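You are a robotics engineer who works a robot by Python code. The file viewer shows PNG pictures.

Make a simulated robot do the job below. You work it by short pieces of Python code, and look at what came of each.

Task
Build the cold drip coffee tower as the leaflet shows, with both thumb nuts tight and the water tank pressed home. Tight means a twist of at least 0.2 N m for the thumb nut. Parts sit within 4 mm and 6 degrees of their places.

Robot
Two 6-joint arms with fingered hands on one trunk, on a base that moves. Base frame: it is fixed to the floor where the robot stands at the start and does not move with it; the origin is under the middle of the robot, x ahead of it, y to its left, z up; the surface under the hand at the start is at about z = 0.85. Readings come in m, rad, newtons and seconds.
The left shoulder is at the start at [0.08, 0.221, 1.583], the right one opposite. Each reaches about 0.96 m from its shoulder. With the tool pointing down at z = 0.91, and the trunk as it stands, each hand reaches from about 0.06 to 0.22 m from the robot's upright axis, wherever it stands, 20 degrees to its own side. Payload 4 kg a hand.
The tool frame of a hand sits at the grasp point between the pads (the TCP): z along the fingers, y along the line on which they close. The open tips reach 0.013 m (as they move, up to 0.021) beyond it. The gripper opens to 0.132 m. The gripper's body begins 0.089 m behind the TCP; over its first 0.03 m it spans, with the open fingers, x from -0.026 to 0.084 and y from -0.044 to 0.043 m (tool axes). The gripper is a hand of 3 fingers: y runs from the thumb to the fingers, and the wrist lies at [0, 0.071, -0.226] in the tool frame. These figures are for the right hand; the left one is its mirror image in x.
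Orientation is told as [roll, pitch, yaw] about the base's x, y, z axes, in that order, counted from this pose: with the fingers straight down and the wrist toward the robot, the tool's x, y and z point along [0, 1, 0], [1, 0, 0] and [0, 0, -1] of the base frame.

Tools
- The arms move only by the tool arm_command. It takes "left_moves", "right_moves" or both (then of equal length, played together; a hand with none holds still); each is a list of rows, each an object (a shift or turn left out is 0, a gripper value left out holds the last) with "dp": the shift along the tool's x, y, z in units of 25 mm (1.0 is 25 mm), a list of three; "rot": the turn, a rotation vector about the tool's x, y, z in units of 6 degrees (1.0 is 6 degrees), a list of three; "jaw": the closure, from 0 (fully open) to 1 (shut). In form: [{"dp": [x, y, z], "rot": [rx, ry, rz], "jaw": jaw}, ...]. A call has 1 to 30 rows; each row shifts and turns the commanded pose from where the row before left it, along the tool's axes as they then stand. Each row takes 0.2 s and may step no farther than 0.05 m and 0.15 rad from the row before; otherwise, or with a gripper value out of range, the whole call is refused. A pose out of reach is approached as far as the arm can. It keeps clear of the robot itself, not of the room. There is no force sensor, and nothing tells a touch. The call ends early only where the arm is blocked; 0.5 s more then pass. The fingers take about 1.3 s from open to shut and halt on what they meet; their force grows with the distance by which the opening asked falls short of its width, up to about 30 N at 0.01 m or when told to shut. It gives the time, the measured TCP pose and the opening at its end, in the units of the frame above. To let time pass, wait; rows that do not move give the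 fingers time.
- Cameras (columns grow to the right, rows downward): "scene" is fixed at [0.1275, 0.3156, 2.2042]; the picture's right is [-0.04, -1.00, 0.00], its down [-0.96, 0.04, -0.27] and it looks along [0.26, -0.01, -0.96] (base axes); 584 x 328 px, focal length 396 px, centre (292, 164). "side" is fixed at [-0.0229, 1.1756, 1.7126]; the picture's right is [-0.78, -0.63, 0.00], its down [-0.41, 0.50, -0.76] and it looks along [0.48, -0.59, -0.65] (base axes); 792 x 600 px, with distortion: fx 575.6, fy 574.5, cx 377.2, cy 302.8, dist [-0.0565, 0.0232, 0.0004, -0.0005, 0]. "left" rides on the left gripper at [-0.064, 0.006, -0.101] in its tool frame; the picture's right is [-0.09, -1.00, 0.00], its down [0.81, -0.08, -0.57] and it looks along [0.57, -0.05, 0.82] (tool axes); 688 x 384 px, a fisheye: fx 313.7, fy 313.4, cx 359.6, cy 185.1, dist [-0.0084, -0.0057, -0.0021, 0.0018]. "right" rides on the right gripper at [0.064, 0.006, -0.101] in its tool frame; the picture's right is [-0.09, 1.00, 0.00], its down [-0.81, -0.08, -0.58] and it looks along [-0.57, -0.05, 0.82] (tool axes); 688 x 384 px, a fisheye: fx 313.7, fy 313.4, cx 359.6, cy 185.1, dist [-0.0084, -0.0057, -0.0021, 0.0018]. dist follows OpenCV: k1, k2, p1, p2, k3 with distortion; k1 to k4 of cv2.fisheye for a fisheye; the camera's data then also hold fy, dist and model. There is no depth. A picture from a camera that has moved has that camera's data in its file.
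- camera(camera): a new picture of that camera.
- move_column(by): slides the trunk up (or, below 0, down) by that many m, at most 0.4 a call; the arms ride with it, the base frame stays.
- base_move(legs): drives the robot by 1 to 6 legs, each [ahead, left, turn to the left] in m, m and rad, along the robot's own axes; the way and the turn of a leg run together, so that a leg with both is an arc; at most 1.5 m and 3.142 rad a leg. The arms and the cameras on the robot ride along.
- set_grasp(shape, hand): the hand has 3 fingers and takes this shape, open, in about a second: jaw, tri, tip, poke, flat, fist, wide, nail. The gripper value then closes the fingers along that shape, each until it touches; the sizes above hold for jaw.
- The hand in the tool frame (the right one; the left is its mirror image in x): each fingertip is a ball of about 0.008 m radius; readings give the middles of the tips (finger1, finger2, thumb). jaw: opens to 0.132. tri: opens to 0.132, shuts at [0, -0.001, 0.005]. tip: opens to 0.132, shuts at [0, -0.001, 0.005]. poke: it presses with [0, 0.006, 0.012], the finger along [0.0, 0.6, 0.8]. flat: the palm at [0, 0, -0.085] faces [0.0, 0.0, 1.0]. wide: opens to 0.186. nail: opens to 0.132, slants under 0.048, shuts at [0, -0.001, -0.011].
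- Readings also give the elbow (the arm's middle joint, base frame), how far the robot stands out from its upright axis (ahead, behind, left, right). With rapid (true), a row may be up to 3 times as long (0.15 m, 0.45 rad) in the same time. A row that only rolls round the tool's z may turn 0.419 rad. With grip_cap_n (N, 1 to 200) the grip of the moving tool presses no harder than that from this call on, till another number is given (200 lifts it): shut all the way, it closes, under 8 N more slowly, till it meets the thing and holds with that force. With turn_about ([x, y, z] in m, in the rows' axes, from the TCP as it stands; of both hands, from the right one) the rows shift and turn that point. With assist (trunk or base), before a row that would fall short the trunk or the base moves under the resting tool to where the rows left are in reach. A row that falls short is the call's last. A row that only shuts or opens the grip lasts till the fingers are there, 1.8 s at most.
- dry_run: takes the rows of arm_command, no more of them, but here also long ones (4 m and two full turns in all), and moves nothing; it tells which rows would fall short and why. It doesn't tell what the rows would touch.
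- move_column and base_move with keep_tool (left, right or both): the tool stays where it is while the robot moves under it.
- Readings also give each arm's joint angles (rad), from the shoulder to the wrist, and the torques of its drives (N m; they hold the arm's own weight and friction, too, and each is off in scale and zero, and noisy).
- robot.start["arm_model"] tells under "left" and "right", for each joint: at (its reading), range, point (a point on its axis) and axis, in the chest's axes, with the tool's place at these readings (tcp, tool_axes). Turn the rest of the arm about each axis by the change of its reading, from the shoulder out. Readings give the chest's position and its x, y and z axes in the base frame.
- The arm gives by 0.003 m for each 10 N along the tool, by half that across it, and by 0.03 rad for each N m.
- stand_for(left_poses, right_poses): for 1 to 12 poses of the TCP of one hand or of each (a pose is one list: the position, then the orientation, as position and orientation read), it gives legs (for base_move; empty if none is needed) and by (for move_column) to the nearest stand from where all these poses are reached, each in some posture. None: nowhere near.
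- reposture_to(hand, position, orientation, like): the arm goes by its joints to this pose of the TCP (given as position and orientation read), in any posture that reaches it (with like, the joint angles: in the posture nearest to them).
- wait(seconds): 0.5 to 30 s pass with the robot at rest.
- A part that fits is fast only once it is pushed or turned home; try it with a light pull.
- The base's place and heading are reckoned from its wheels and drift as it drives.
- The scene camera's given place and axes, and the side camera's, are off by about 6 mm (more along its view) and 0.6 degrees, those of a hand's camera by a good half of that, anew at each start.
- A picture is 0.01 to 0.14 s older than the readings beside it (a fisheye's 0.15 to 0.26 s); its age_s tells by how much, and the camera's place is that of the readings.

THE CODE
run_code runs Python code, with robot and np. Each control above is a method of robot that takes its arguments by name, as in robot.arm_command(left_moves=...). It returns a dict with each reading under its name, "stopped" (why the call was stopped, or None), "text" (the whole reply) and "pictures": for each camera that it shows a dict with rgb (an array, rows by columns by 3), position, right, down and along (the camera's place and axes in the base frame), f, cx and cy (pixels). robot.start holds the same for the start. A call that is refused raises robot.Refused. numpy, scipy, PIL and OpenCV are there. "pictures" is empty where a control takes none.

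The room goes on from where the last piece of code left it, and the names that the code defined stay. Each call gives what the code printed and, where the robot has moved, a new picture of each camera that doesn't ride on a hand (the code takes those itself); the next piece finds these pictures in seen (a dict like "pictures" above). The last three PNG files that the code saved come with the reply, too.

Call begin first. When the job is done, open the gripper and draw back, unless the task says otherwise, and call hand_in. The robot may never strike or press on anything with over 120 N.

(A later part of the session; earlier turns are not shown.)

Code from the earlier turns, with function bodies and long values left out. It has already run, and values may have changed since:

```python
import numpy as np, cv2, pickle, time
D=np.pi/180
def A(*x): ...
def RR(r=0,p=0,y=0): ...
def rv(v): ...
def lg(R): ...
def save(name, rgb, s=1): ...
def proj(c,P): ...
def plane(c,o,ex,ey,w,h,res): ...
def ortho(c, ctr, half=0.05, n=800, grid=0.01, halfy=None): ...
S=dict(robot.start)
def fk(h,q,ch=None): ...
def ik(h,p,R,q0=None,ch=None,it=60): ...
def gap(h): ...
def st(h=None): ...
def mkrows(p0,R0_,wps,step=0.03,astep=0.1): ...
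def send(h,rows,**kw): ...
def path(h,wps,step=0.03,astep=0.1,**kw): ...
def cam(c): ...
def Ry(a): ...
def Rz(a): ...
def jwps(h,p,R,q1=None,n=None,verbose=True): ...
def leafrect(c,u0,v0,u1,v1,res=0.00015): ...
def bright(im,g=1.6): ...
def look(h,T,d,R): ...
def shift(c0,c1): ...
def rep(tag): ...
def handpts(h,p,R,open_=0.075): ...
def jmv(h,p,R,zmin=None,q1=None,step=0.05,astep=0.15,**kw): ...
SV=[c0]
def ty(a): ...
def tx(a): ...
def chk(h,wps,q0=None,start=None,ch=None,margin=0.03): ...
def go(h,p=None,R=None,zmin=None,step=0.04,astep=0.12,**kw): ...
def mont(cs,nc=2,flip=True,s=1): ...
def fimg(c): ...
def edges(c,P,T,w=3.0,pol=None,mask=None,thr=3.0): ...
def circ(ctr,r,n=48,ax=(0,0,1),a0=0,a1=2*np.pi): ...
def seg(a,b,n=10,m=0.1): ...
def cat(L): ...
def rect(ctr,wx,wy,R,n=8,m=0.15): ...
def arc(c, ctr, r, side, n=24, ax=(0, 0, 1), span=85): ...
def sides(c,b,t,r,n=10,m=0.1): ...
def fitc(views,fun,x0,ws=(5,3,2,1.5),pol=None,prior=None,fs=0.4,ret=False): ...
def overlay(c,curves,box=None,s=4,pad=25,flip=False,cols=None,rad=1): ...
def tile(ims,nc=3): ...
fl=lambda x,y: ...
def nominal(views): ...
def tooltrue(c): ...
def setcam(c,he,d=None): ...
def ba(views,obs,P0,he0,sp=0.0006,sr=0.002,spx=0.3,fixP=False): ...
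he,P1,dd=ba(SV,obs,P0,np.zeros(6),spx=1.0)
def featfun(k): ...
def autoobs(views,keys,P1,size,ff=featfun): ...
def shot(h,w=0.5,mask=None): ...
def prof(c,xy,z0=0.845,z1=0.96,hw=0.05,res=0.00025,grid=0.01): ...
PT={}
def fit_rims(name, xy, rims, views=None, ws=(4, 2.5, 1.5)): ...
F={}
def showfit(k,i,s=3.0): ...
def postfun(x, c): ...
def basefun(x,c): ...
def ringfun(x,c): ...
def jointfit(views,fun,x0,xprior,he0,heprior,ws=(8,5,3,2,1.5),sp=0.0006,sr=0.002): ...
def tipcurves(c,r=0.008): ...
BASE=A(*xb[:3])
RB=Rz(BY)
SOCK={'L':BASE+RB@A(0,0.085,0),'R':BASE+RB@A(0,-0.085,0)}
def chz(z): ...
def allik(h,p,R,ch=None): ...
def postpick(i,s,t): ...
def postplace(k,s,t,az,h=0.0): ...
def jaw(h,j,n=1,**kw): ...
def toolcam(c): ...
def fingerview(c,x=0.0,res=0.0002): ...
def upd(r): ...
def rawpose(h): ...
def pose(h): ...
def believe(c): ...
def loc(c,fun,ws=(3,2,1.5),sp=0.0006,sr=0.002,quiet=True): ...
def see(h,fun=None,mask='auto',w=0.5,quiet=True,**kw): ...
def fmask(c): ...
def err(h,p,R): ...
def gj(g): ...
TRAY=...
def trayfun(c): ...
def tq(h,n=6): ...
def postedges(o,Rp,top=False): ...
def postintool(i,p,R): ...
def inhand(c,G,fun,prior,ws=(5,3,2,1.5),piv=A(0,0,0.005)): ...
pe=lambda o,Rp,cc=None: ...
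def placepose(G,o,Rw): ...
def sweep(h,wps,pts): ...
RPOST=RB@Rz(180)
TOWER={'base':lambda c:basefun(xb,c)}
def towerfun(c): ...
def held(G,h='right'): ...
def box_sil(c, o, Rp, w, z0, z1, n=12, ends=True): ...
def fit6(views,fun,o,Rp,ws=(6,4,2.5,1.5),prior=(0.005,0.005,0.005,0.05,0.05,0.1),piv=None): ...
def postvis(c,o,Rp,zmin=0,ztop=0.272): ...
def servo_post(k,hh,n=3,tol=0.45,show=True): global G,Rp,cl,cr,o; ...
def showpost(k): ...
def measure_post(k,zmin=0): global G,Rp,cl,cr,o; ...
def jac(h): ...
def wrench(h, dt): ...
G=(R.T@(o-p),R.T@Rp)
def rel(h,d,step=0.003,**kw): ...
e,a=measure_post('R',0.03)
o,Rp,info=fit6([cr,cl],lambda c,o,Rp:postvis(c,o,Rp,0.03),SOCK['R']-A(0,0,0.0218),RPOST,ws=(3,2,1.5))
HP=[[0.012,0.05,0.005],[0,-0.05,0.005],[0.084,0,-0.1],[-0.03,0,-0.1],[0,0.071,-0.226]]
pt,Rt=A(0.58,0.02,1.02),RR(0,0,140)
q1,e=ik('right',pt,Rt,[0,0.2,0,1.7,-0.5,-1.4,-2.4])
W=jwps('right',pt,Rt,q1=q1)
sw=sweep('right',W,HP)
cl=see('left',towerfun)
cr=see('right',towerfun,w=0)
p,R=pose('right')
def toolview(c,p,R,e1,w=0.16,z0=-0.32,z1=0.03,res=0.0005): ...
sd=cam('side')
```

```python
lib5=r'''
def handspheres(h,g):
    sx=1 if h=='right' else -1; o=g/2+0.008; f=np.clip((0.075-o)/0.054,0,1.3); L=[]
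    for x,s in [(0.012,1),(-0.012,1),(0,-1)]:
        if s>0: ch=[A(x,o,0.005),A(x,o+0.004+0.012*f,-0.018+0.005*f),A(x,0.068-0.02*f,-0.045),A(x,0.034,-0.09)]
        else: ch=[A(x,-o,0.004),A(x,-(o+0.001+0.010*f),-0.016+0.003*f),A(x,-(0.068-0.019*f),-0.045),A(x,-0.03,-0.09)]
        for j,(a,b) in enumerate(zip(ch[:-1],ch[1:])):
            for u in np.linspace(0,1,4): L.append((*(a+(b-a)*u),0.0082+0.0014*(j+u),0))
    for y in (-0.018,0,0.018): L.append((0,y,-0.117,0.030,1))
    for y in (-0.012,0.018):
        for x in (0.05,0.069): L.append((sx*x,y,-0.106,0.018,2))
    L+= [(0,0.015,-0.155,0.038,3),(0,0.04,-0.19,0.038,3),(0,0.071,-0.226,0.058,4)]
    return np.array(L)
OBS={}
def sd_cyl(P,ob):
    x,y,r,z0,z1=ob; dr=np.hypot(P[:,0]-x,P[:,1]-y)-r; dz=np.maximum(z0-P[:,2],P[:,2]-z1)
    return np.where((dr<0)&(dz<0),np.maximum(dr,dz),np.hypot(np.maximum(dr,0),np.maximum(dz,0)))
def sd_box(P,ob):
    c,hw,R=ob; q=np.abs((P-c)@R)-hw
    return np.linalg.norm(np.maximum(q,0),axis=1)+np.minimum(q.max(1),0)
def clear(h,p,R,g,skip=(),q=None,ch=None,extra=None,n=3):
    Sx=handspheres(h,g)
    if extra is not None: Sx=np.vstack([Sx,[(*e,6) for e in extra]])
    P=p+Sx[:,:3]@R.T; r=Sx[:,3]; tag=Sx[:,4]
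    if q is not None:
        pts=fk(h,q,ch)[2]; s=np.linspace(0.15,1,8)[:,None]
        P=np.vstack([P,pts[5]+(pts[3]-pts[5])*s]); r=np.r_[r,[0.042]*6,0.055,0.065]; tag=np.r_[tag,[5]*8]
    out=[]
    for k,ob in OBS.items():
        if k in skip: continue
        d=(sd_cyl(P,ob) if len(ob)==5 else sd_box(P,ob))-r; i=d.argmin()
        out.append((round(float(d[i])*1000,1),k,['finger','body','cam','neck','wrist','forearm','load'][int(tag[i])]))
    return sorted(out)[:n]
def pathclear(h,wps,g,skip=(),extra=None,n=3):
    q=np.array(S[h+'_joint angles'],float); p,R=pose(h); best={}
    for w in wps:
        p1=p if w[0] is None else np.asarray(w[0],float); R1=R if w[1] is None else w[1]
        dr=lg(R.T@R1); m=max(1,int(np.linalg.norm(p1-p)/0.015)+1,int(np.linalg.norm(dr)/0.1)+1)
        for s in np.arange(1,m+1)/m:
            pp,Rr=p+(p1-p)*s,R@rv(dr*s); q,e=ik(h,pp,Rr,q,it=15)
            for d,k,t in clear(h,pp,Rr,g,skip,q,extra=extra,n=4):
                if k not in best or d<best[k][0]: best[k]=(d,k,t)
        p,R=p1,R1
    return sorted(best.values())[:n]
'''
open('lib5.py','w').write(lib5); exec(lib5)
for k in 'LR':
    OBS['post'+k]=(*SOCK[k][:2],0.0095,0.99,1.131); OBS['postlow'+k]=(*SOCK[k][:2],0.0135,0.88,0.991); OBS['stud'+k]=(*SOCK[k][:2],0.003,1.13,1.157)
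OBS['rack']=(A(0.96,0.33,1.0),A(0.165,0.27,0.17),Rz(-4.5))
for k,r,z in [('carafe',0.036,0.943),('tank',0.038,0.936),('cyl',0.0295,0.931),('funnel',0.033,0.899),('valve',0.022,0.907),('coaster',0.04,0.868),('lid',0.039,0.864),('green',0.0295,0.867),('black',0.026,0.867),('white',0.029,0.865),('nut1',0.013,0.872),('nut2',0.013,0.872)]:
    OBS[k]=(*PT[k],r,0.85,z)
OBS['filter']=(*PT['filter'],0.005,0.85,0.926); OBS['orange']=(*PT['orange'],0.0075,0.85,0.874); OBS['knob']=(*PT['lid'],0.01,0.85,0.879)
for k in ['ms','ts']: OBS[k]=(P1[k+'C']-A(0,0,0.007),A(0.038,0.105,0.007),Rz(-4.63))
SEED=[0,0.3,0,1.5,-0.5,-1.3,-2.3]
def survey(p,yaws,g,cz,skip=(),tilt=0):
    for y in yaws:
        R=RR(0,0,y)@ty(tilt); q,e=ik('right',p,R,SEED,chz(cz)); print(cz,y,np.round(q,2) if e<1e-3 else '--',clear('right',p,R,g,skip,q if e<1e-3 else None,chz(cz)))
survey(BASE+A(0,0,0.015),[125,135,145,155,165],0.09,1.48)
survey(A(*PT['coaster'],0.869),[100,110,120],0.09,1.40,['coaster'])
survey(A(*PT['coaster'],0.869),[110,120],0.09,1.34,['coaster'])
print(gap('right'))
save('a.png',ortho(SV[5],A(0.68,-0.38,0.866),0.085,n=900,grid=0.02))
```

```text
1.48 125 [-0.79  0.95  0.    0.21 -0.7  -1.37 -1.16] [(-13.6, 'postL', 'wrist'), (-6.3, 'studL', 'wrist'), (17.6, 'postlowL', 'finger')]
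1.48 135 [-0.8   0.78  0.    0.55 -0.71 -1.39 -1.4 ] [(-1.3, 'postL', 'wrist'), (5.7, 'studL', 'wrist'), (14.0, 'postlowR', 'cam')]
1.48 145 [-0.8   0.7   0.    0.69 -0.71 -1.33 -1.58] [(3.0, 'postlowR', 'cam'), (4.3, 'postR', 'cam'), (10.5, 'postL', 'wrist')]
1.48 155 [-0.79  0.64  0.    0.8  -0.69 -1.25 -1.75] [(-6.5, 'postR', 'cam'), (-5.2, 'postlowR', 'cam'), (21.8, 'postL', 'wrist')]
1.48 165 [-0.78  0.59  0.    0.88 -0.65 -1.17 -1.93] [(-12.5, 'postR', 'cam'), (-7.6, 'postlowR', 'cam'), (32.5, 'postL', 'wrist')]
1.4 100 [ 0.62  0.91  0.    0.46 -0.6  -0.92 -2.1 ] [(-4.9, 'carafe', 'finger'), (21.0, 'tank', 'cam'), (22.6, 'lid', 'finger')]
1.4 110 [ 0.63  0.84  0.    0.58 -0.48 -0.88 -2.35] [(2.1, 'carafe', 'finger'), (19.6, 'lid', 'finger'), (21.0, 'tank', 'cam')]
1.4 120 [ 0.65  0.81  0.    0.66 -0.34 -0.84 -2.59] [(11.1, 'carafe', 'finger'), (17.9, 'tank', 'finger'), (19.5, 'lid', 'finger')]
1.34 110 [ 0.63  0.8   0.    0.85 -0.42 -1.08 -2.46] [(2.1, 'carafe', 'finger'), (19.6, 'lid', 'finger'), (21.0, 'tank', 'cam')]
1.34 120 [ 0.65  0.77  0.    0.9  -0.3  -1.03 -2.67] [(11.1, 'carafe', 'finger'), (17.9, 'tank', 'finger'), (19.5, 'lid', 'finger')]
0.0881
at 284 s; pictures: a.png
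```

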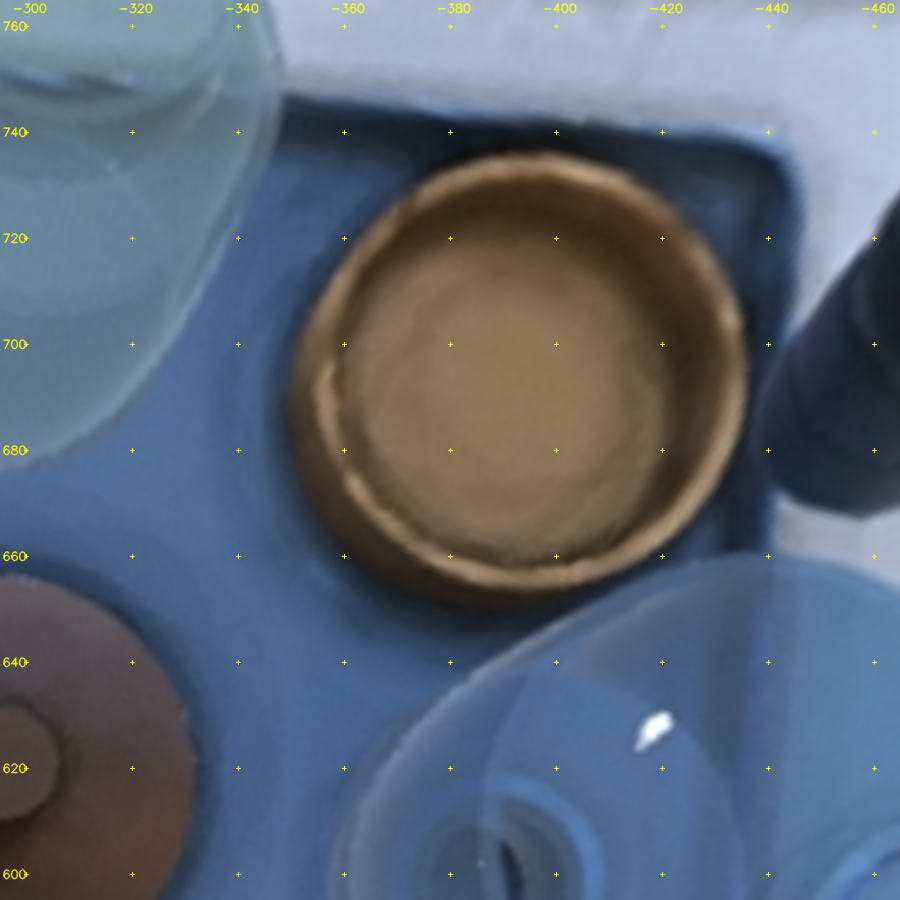

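```python
survey(BASE+A(0,0,0.015),[120,128,135],0.09,1.40,tilt=-7)
survey(A(*PT['coaster'],0.869),[120,125],0.09,1.40,['coaster'],tilt=-7)
go('left',A(0.51,0.66,1.03),RR(0,0,-150)@ty(25)); st('left')
go('right',A(0.54,0.20,1.08),RR(0,0,135))
go('right',A(0.58,-0.10,1.08),RR(0,0,120))
r=upd(robot.move_column(by=-0.08)); print(S['chest position']); st()
Rc=RR(0,0,122)@ty(-7); pc=A(*PT['coaster'],0.869)
wps=[(pc+A(-0.03,0.02,0.13),Rc),(pc+A(0,0,0.10),Rc)]
print(chk('right',wps),pathclear('right',wps,0.09))
path('right',wps,0.04,0.12)
c=see('right',trayfun,quiet=False); SV.append(c)
save('a.png',c['rgb'][::-1,::-1],2)
```

```text
1.4 120 [-0.8   0.66  0.    0.99 -0.71 -1.72 -1.33] [(7.8, 'postL', 'wrist'), (15.0, 'studL', 'wrist'), (15.6, 'postlowL', 'finger')]
1.4 128 [-0.8   0.63  0.    1.06 -0.71 -1.65 -1.46] [(17.5, 'postL', 'wrist'), (19.9, 'postlowR', 'cam'), (22.6, 'postR', 'body')]
1.4 135 [-0.8   0.59  0.    1.11 -0.7  -1.59 -1.57] [(12.3, 'postlowR', 'cam'), (16.1, 'postR', 'cam'), (25.7, 'postL', 'wrist')]
1.4 120 [ 0.69  0.75  0.    0.75 -0.19 -0.82 -2.66] [(9.9, 'tank', 'finger'), (14.1, 'carafe', 'finger'), (18.8, 'lid', 'finger')]
1.4 125 [ 0.7   0.75  0.    0.75 -0.11 -0.8  -2.79] [(6.3, 'tank', 'finger'), (19.2, 'carafe', 'finger'), (20.1, 'lid', 'finger')]
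left p [0.5088 0.6579 1.0291] rpy [  24.8    0.  -150. ] gap 0.1321 q [0.716, -0.082, 0.0, 2.155, -2.679, 1.407, 0.047] t 286.3 stopped None
[0.0784, 0.2697, 1.4016]
left p [0.5103 0.6582 0.9513] rpy [  24.6    0.1 -150.1] gap 0.1321 q [0.716, -0.082, 0.0, 2.159, -2.679, 1.408, 0.049] t 292.3 stopped None
right p [ 0.5803 -0.0995  1.0036] rpy [  0.2   0.  120. ] gap 0.0881 q [0.225, 0.194, 0.0, 2.07, -0.499, -1.724, -2.534] t 292.3 stopped None
(np.True_, array([ 0.6952,  0.7357,  0.    ,  1.0696, -0.1281, -1.1106, -2.7623])) [(25.5, 'carafe', 'finger'), (30.6, 'tank', 'finger'), (77.1, 'filter', 'finger')]
loc right [ 0.   0.6  0.1  0.9  0.7 -0.5] (0.15, 409, 1468)
at 296 s; pictures: scene, side, a.png
```

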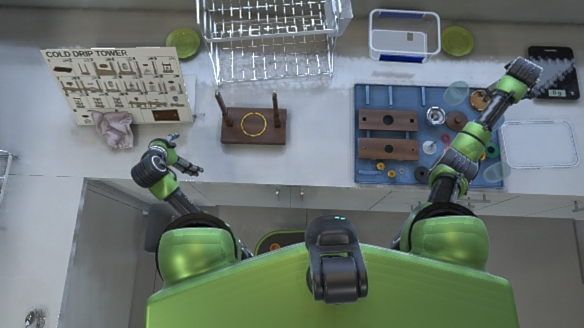

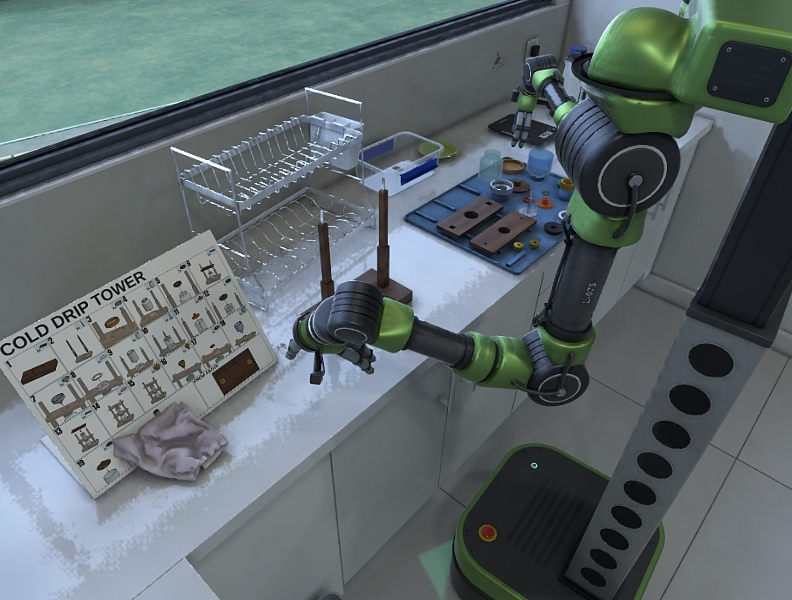

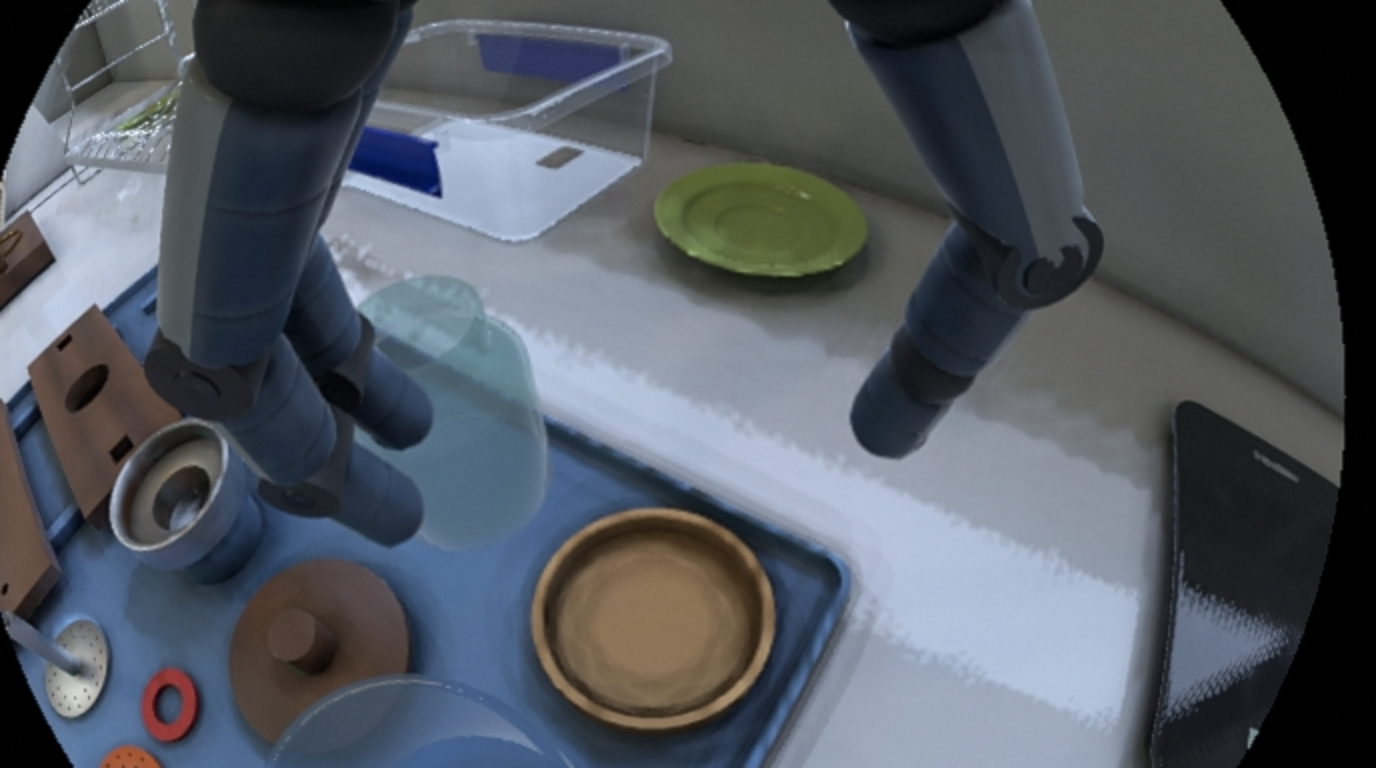

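```python
vs=[SV[5],SV[6],SV[10],SV[17],SV[-1]]
F['coaster']=fit_rims('coaster',PT['coaster'],[('far',0.040,0.869),('near',0.037,0.869),('near',0.040,0.855)],views=vs,ws=(3,2,1.5))
save('a.png',tile([ortho(cc,A(0.71,-0.41,0.862),0.05,n=500) for cc in (SV[5],SV[6],SV[-1])]+[overlay(cc,[F['coaster'][1](F['coaster'][0],cc)],s=3.3,pad=10) for cc in (SV[5],SV[6],SV[-1])],3))
```

```text
coaster [ 0.6934 -0.3935] [('far', np.float64(40.2), np.float64(869.5)), ('near', np.float64(35.9), np.float64(863.7)), ('near', np.float64(40.1), np.float64(853.5))] (0.24, 192, 288) 4
at 296 s; pictures: a.png
```

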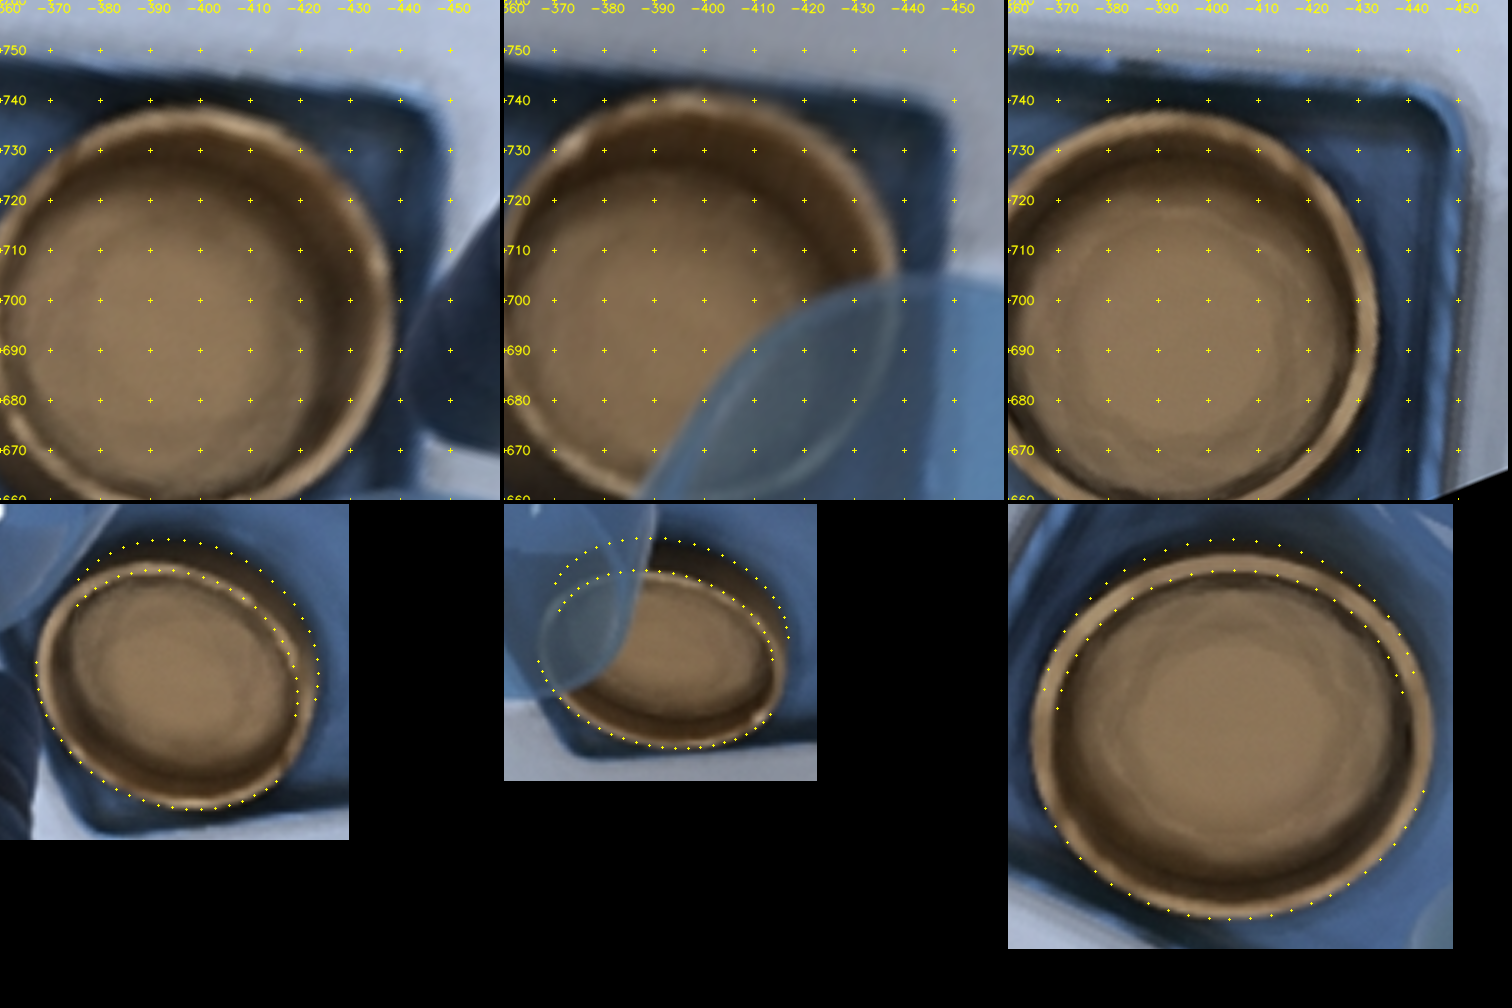

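```python
lib6=r'''
ZT=0.8545
PM={}
def partfun(name,c,o,Rp):
    L=[]; ax=Rp[:,2]
    for rm in PM[name]:
        ctr=o+ax*rm[2]; r=rm[1]
        if rm[0]=='full': L.append(circ(ctr,r,48 if r>0.008 else 24,ax))
        elif rm[0]=='far': L.append(arc(c,ctr,r,-1,30,ax,span=78))
        elif rm[0]=='near': L.append(arc(c,ctr,r,1,30,ax,span=78))
        elif rm[0]=='side': L.append(sides(c,ctr,o+ax*rm[3],r,14))
    return cat(L)
def fitpart(name,views,o,Rp,ws=(4,2.5,1.5),sp=(0.003,0.003,0.003),sa=0.04,piv=0.0,pol=None):
    pv=o+Rp[:,2]*piv
    def ap(x): dR=rv(Rp@A(x[3],x[4],0)); return pv+x[:3]+dR@(o-pv),dR@Rp
    x,info=fitc(views,lambda x,c:partfun(name,c,*ap(x)),np.zeros(5),ws=ws,prior=[*sp,sa,sa],pol=pol)
    return (*ap(x),info)
def tiltof(Rp): return np.round(Rp[:2,2]/D,2)
def grasppose(xy,zc,yaw,tilt=0,zt=0.0045):
    R=RR(0,0,yaw)@ty(tilt); return A(xy[0],xy[1],zc)-R@A(0,0,zt),R
def showpart(name,views,o,Rp,s=3,pad=25,g=1.3,extra=None,fn='a.png'):
    save(fn,tile([bright(overlay(c,[partfun(name,c,o,Rp)]+(extra(c) if extra else []),s=s[i] if isinstance(s,(list,tuple)) else s,flip=True,
        box=(lambda U:(*(U.min(0)-pad),*(U.max(0)+pad)))(np.clip(proj(c,partfun(name,c,o,Rp)[0]),[0,0],[688,384]))),g) for i,c in enumerate(views)],len(views)))
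def approach(name,zc,yaw,tilt,gopen,hover=0.035,zt=0.0045,fit=True,off=(0,0)):
    global cr,o,Rp,pg,Rg
    pg,Rg=grasppose(PT[name],zc,yaw,tilt,zt)
    go('right',pg+A(0,0,hover),Rg,jaw=gj(gopen),step=0.025)
    cr=see('right',trayfun,quiet=False); o,Rp=A(*PT[name],ZT),np.eye(3)
    if fit:
        o,Rp,info=fitpart(name,[cr],o,Rp,sp=(0.003,0.003,1e-5),sa=1e-5,ws=(4,2.5,1.5)); print(name,'shift',(o[:2]-PT[name])*1000,info); PT[name]=o[:2]
    pg,Rg=grasppose(PT[name],zc,yaw,tilt,zt); pg=pg+Rg@A(off[0],off[1],0)
    print('clear',pathclear('right',[(pg,Rg)],gopen,skip=[name]),'gap',gap('right'))
def descend(name,step=0.008):
    global cr,o,Rp,G
    go('right',pg,Rg,step=step)
    cr=see('right',trayfun,quiet=False); print('err',err('right',pg,Rg))
    o,Rp=A(*PT[name],ZT),np.eye(3); p,R=pose('right'); G=(R.T@(o-p),R.T@Rp)
    showpart(name,[cr],o,Rp)
def regrasp_fit(name,views=None,**kw):
    global G,o,Rp
    o0,R0_=held(G); o,Rp,info=fitpart(name,views or [cr],o0,R0_,**kw); p,R=pose('right')
    print(name,'in-hand change',np.round(R.T@(o-o0)*1000,2),'tilt',tiltof(Rp),info); G=(R.T@(o-p),R.T@Rp)
def grip_lift(name,cap,lift=0.03,step=0.008,**kw):
    global cr
    jaw('right',1.0,grip_cap_n=cap); upd(robot.wait(seconds=0.5)); print('gap',gap('right'),S['right_fingertips'])
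    TRAY.pop(name,None); OBS.pop(name,None)
    rel('right',A(0,0,lift),step); cr=see('right',trayfun); print('gap',gap('right'))
    regrasp_fit(name,**kw); showpart(name,[cr],o,Rp)
def upright(G,o,yaw):
    # tool pose that holds the part upright at o, with the closing line at this yaw
    az=G[1][:,2]; Rn=RR(0,0,yaw); a=Rn@az; v=np.cross(a,[0,0,1]); n=np.linalg.norm(v)
    R=(rv(v/n*np.arctan2(n,a[2])) if n>1e-9 else np.eye(3))@Rn
    return np.asarray(o)-R@G[0],R
'''
open('lib6.py','w').write(lib6); exec(lib6)
PM['coaster']=[('full',0.0400,0.0148)]
o,Rp,info=fitpart('coaster',vs,A(*PT['coaster'],ZT),np.eye(3),sa=1e-5); print(o,info)
PT['coaster']=o[:2]
approach('coaster',0.865,121,-7,0.091)
descend('coaster')
```

```text
[ 0.693  -0.3934  0.8551] (0.29, 179, 240)
loc right [-0.1 -0.3  0.3  1.2  0.9  0.3] (0.21, 223, 1468)
coaster shift [ 0.2422 -0.2072] (0.51, 31, 48)
clear [(9.6, 'tank', 'finger'), (13.9, 'carafe', 'finger'), (19.8, 'lid', 'finger')] gap 0.0888
loc right [ 0.2 -0.4 -0.3 -0.2 -0.1 -1. ] (0.4, 90, 1468)
err (array([ 0.487 , -1.3477, -0.3414]), array([-0.0608,  0.1134, -0.3386]))
at 300 s; pictures: scene, side, a.png
```

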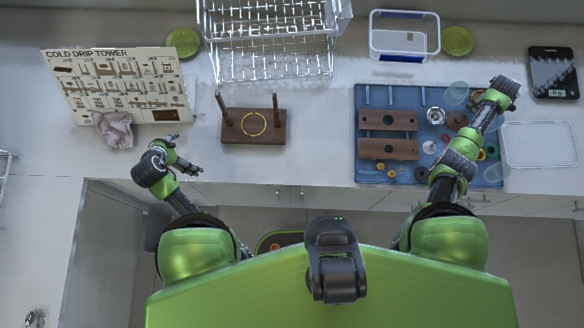

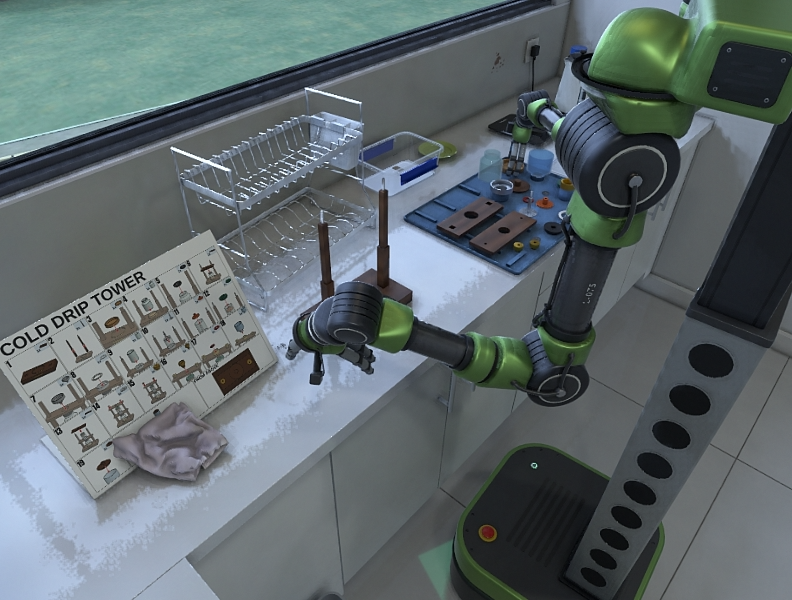

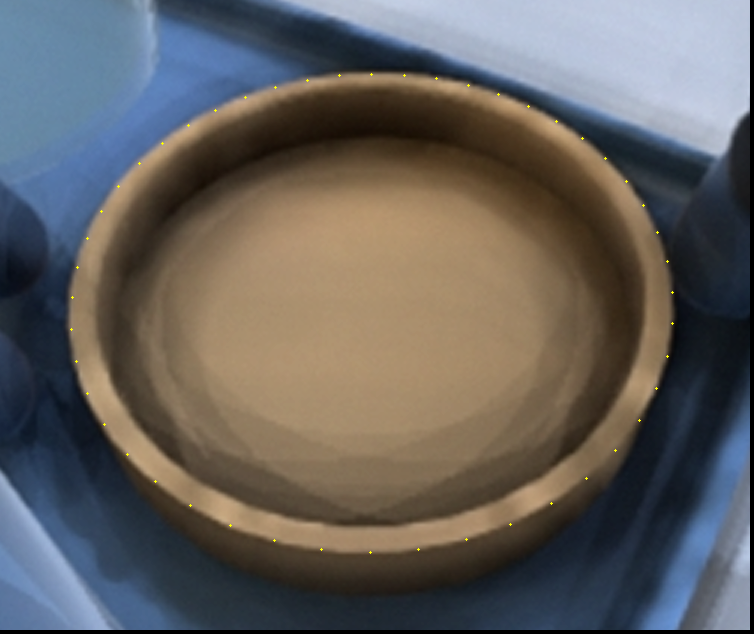

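```python
print(fitc([cr,SV[-1]],lambda x,c:cat([circ(A(x[0],x[1],x[2]),x[3],48),circ(A(x[0],x[1],x[2]),x[4],48),arc(c,A(x[0],x[1],x[5]),x[4],-1,24,span=50),arc(c,A(x[0],x[1],x[6]),x[3],1,24,span=50)]),[*PT['coaster'],0.8695,0.040,0.0365,0.858,0.8545],ws=(3,2,1.5)))
PM['coaster']=[('full',0.0400,0.015),('full',0.0365,0.015)]
grip_lift('coaster',14,lift=0.03)
```

```text
(array([ 0.6932, -0.3935,  0.8694,  0.0402,  0.0365,  0.8586,  0.8555]), (0.18, 243, 288))
gap 0.0721 [[0.0126, 0.0459, 0.0045], [-0.0122, 0.0474, 0.0051], [-0.0003, -0.0432, 0.0041]]
gap 0.072
coaster in-hand change [ 1.91  0.43 -1.92] tilt [1.97 1.25] (0.61, 25, 96)
at 303 s; pictures: scene, side, a.png
```

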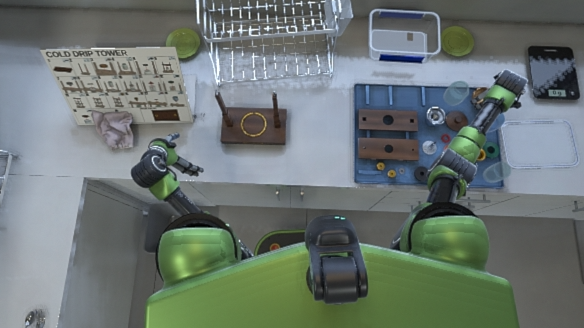

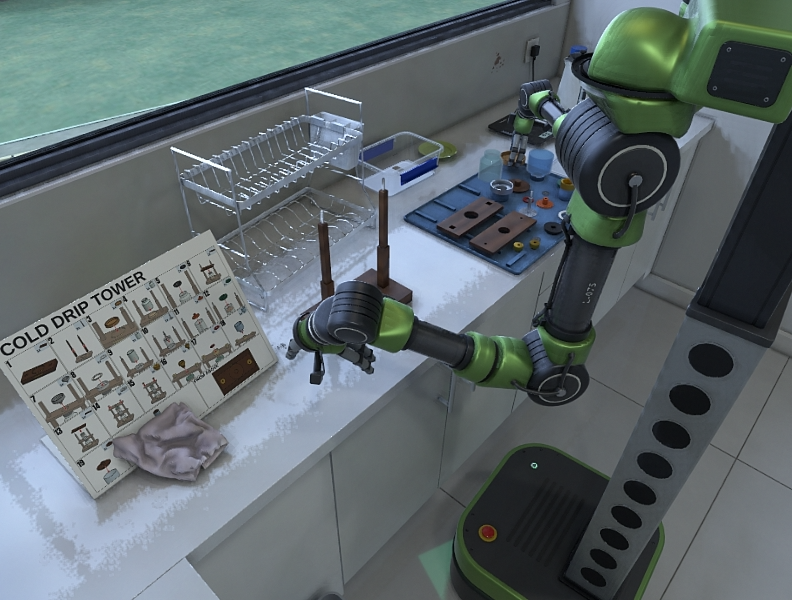

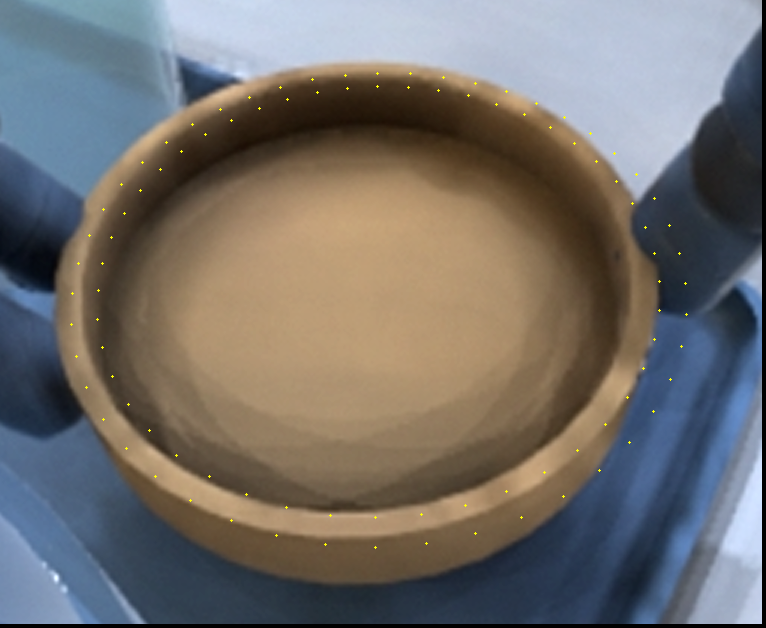

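```python
lib7=r'''
def gradim(c):
    if '_g' not in c:
        im=cv2.GaussianBlur(fimg(c),(0,0),0.8); c['_g']=(cv2.Sobel(im,cv2.CV_32F,1,0)/8,cv2.Sobel(im,cv2.CV_32F,0,1)/8)
    return c['_g']
def score(c,P,T,shifts):
    uv=proj(c,P); t=proj(c,P+T*1e-4)-uv; t/=np.linalg.norm(t,axis=1,keepdims=True)+1e-12
    U=proj(c,P[None]+shifts[:,None,:]).astype(np.float32); gx,gy=gradim(c)
    X=cv2.remap(gx,U[...,0],U[...,1],cv2.INTER_LINEAR); Y=cv2.remap(gy,U[...,0],U[...,1],cv2.INTER_LINEAR)
    gn=np.linalg.norm(X*t[None,:,1,None]-Y*t[None,:,0,None],axis=2); gt=np.linalg.norm(X*t[None,:,0,None]+Y*t[None,:,1,None],axis=2)
    s=np.sqrt(np.clip(gn-gt,0,40))
    if c.get('mask') is not None: s=s*~c['mask'][np.clip(U[...,1].astype(int),0,383),np.clip(U[...,0].astype(int),0,687)]
    return s.sum(1)
def coarse(views,fun,rng=(0.006,0.006,0.003),st=0.0006):
    ax=[np.arange(-int(r/s),int(r/s)+1)*s for r,s in zip(rng,(st,st,st*1.5))]
    sh=np.stack(np.meshgrid(*ax,indexing='ij'),-1).reshape(-1,3); tot=0
    for c in views: tot=tot+score(c,*fun(c),sh)
    return sh[tot.argmax()]
def regrasp_fit(name,views=None,rng=(0.006,0.006,0.003),**kw):
    global G,o,Rp
    views=views or [cr]
    o0,R0_=held(G); o1=o0+coarse(views,lambda c:partfun(name,c,o0,R0_),rng)
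    kw.setdefault('ws',(3,2,1.5))
    o,Rp,info=fitpart(name,views,o1,R0_,**kw); p,R=pose('right')
    print(name,'in-hand change',np.round(R.T@(o-o0)*1000,2),'tilt',tiltof(Rp),info); G=(R.T@(o-p),R.T@Rp)
'''
open('lib7.py','w').write(lib7); exec(lib7)
PM['coaster']=[('full',0.0402,0.015),('full',0.0365,0.015),('near',0.0402,0.001)]
G=(G[0],Rg.T); regrasp_fit('coaster',piv=0.01); print(G); showpart('coaster',[cr],o,Rp,s=2.2)
pp,Rr=upright(G,BASE+A(0,0,0.02),130); p,R=pose('right')
wps=[(A(p[0],p[1],0.985),R),(A(0.58,-0.15,0.985),RR(0,0,125)@ty(-7)),(A(0.50,0.22,0.97),Rr),(pp+A(-0.14,-0.06,0.02),Rr),(pp+A(-0.07,0,0.02),Rr),(pp+A(0,0,0.02),Rr),(pp,Rr)]
print(chk('right',wps),pathclear('right',wps,0.08,n=5,extra=[(*G[0],0.041)]))
```

```text
coaster in-hand change [-3.06  2.95  2.05] tilt [-0.43 -0.18] (0.24, 83, 126)
(array([0.0005, 0.002 , 0.0154]), array([[-0.8516, -0.511 , -0.1169],
       [-0.515 ,  0.8572,  0.0046],
       [ 0.0979,  0.0642, -0.9931]]))
(np.True_, array([-0.8002,  0.6211,  0.    ,  1.1183, -0.7055, -1.6787, -1.5254])) [(-4.1, 'carafe', 'load'), (9.6, 'postlowR', 'finger'), (14.1, 'tank', 'finger'), (15.5, 'postR', 'finger'), (20.3, 'postL', 'wrist')]
at 303 s; pictures: a.png
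```

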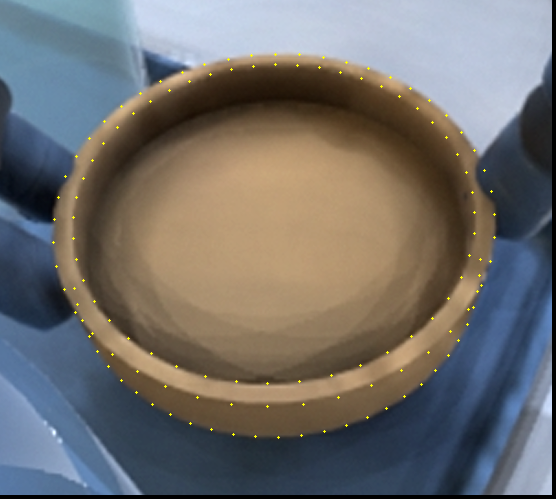

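```python
wps=[(A(p[0],p[1],0.995),R),(A(0.58,-0.15,0.995),RR(0,0,125)@ty(-7)),(A(0.50,0.22,0.97),Rr),(pp+A(-0.14,-0.05,0.02),Rr),(pp+A(-0.07,0.008,0.02),Rr),(pp+A(-0.02,0.005,0.02),Rr),(pp+A(0,0,0.01),Rr),(pp,Rr)]
path('right',wps[:2],0.03,0.1); path('right',wps[2:4],0.035,0.1); path('right',wps[4:],0.015,0.1); st('right')
def look2(name,target,both=False,rng=(0.003,0.003,0.002),**kw):
    global cr,cl
    cr=see('right',towerfun,w=0.6); cl=see('left',towerfun,w=0)
    regrasp_fit(name,[cr,cl] if both else [cr],rng=rng,**kw)
    e=(o-target)*1000; print('  offset',np.round(e,2),'loc',cr['info'],cl['info'],'gap',gap('right')); return e
e=look2('coaster',BASE,piv=0.01)
showpart('coaster',[cr,cl],o,Rp,s=[2.2,4],extra=lambda c:[towerfun(c),circ(BASE+A(0,0,0.002),0.0425)],pad=40)
```

```text
right p [0.6312 0.4366 0.9161] rpy [ -6.8   0.2 130.1] gap 0.0718 q [-0.801, 0.602, 0.0, 1.161, -0.714, -1.691, -1.539] t 314.1 stopped None
coaster in-hand change [-0.3  -0.04 -0.03] tilt [-0.27  0.06] (0.22, 75, 126)
  offset [ 2.02 -1.55 20.51] loc (0.27, 86, 316) (0.18, 172, 316) gap 0.0718
at 315 s; pictures: scene, side, a.png
```

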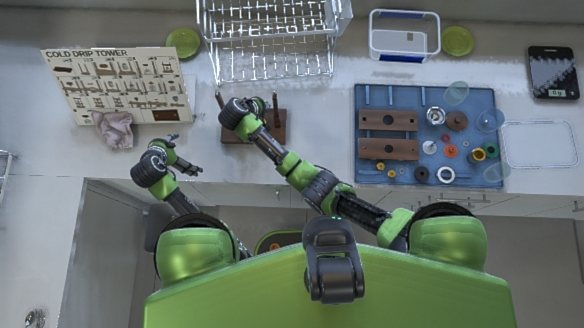

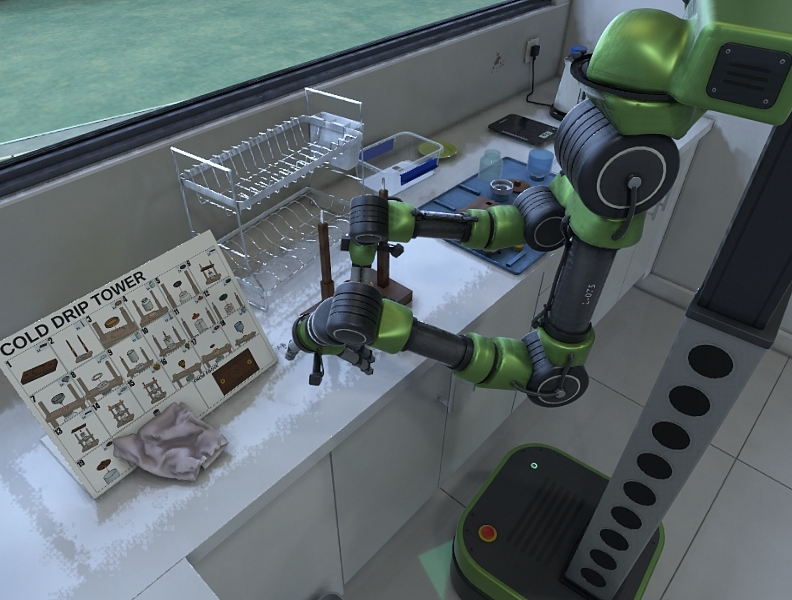

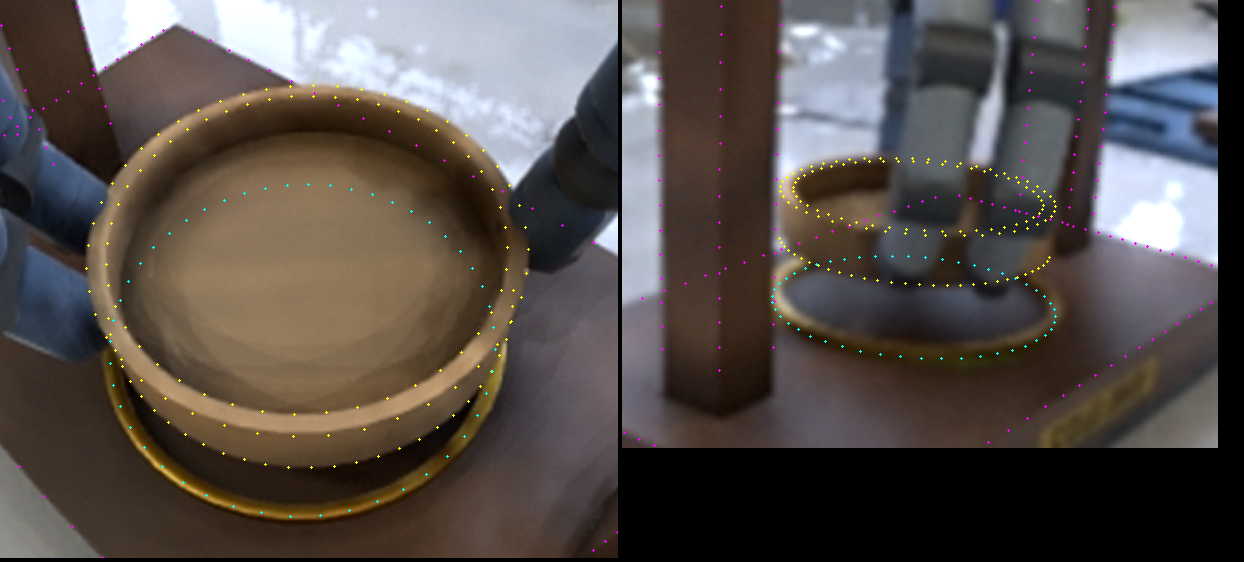

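```python
def align(name,target,hh,n=3,tol=0.5,gain=1.0,step=0.006,**kw):
    e=(held(G)[0]-target)*1000
    for i in range(n):
        d=-e/1000*A(gain,gain,1)+A(0,0,hh)
        if i>0: d[:2]*=0.8
        rel('right',d,step); e=look2(name,target,**kw)
        if np.hypot(*e[:2])<tol: break
    return e
e=align('coaster',BASE,0.007,piv=0.01)
T0=tq('right',3)
rel('right',A(-e[0]/2000,-e[1]/2000,-e[2]/1000+0.0003),0.002); e=look2('coaster',BASE,piv=0.01); print(wrench('right',tq('right',3)-T0))
showpart('coaster',[cr,cl],o,Rp,s=[2.2,4],extra=lambda c:[circ(BASE+A(0,0,0.002),0.0425)],pad=40)
```

```text
coaster in-hand change [-0.14  0.03  0.11] tilt [-0.55  0.04] (0.27, 74, 126)
  offset [ 0.08 -0.47  7.04] loc (0.24, 84, 316) (0.22, 181, 316) gap 0.0718
coaster in-hand change [ 0.31 -0.11 -0.35] tilt [-0.04  0.22] (0.24, 70, 126)
  offset [-0.16  0.13  1.69] loc (0.21, 87, 316) (0.22, 170, 316) gap 0.0716
[ 1.7889  1.2971 -3.3686 -0.2922  0.1787 -0.1549]
at 321 s; pictures: scene, side, a.png
```

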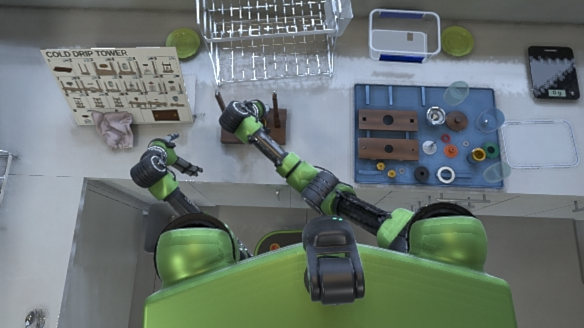

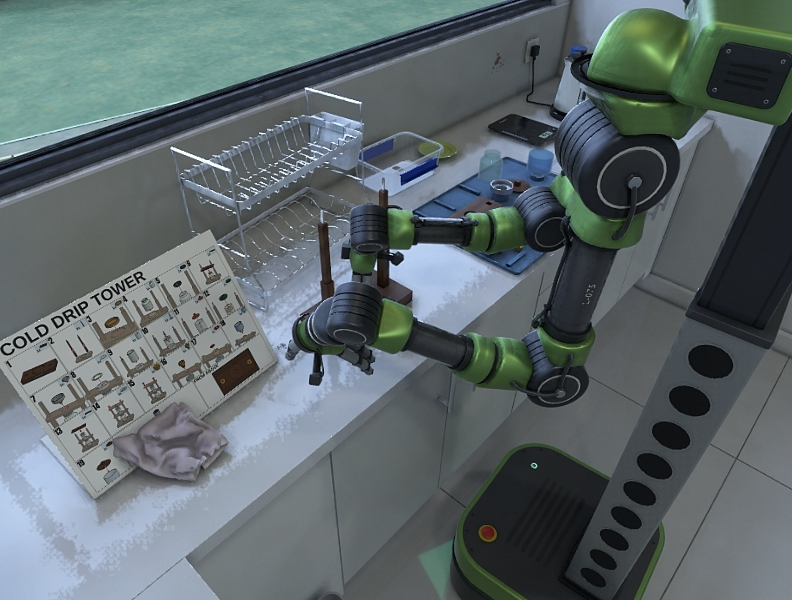

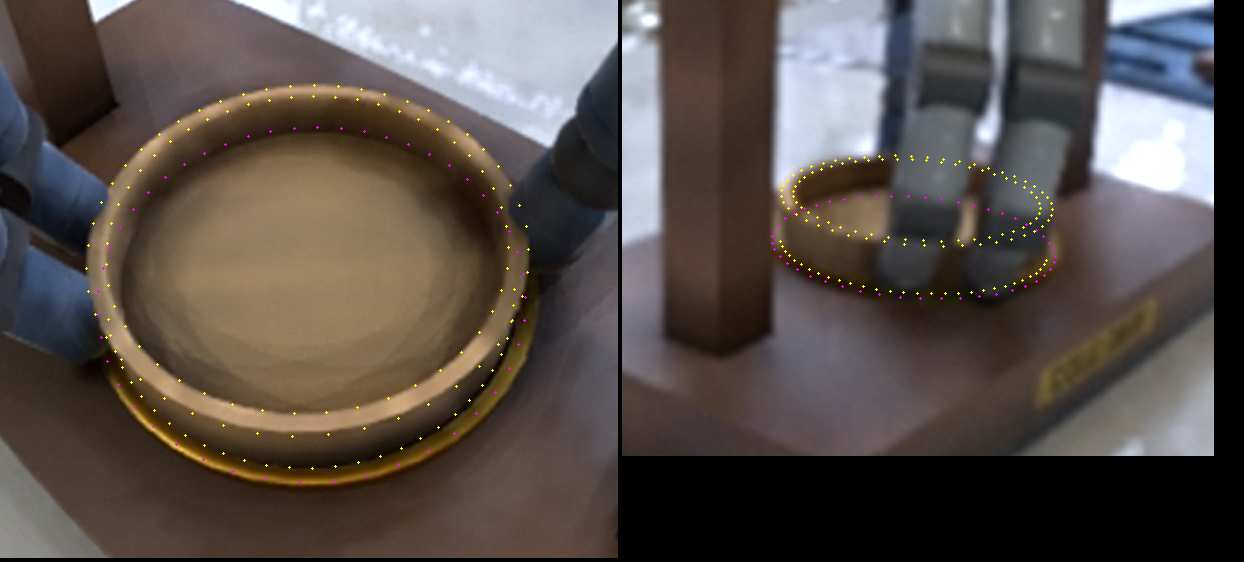

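```python
def verify(name,target,both=False,rng=(0.002,0.002,0.003),s=(2.2,4),piv=0.0,**kw):
    global cr,cl,o,Rp
    cr=see('right',towerfun,w=0.6); cl=see('left',towerfun,w=0); vs=[cr,cl] if both else [cr]
    o1=target+coarse(vs,lambda c:partfun(name,c,target,np.eye(3)),rng)
    o,Rp,info=fitpart(name,vs,o1,np.eye(3),ws=(3,2,1.5),piv=piv,**kw); print(name,'rests at',np.round((o-target)*1000,2),'z',round(o[2],4),'tilt',tiltof(Rp),info)
    showpart(name,[cr,cl],o,Rp,s=list(s),pad=35)
jaw('right',gj(0.092)); rel('right',A(0,0,0.03),0.008)
verify('coaster',BASE,both=True,piv=0.01)
```

```text
coaster rests at [-0.01  0.3   0.49] z 0.8808 tilt [-0.47 -0.16] (0.37, 153, 252)
at 325 s; pictures: scene, side, a.png
```

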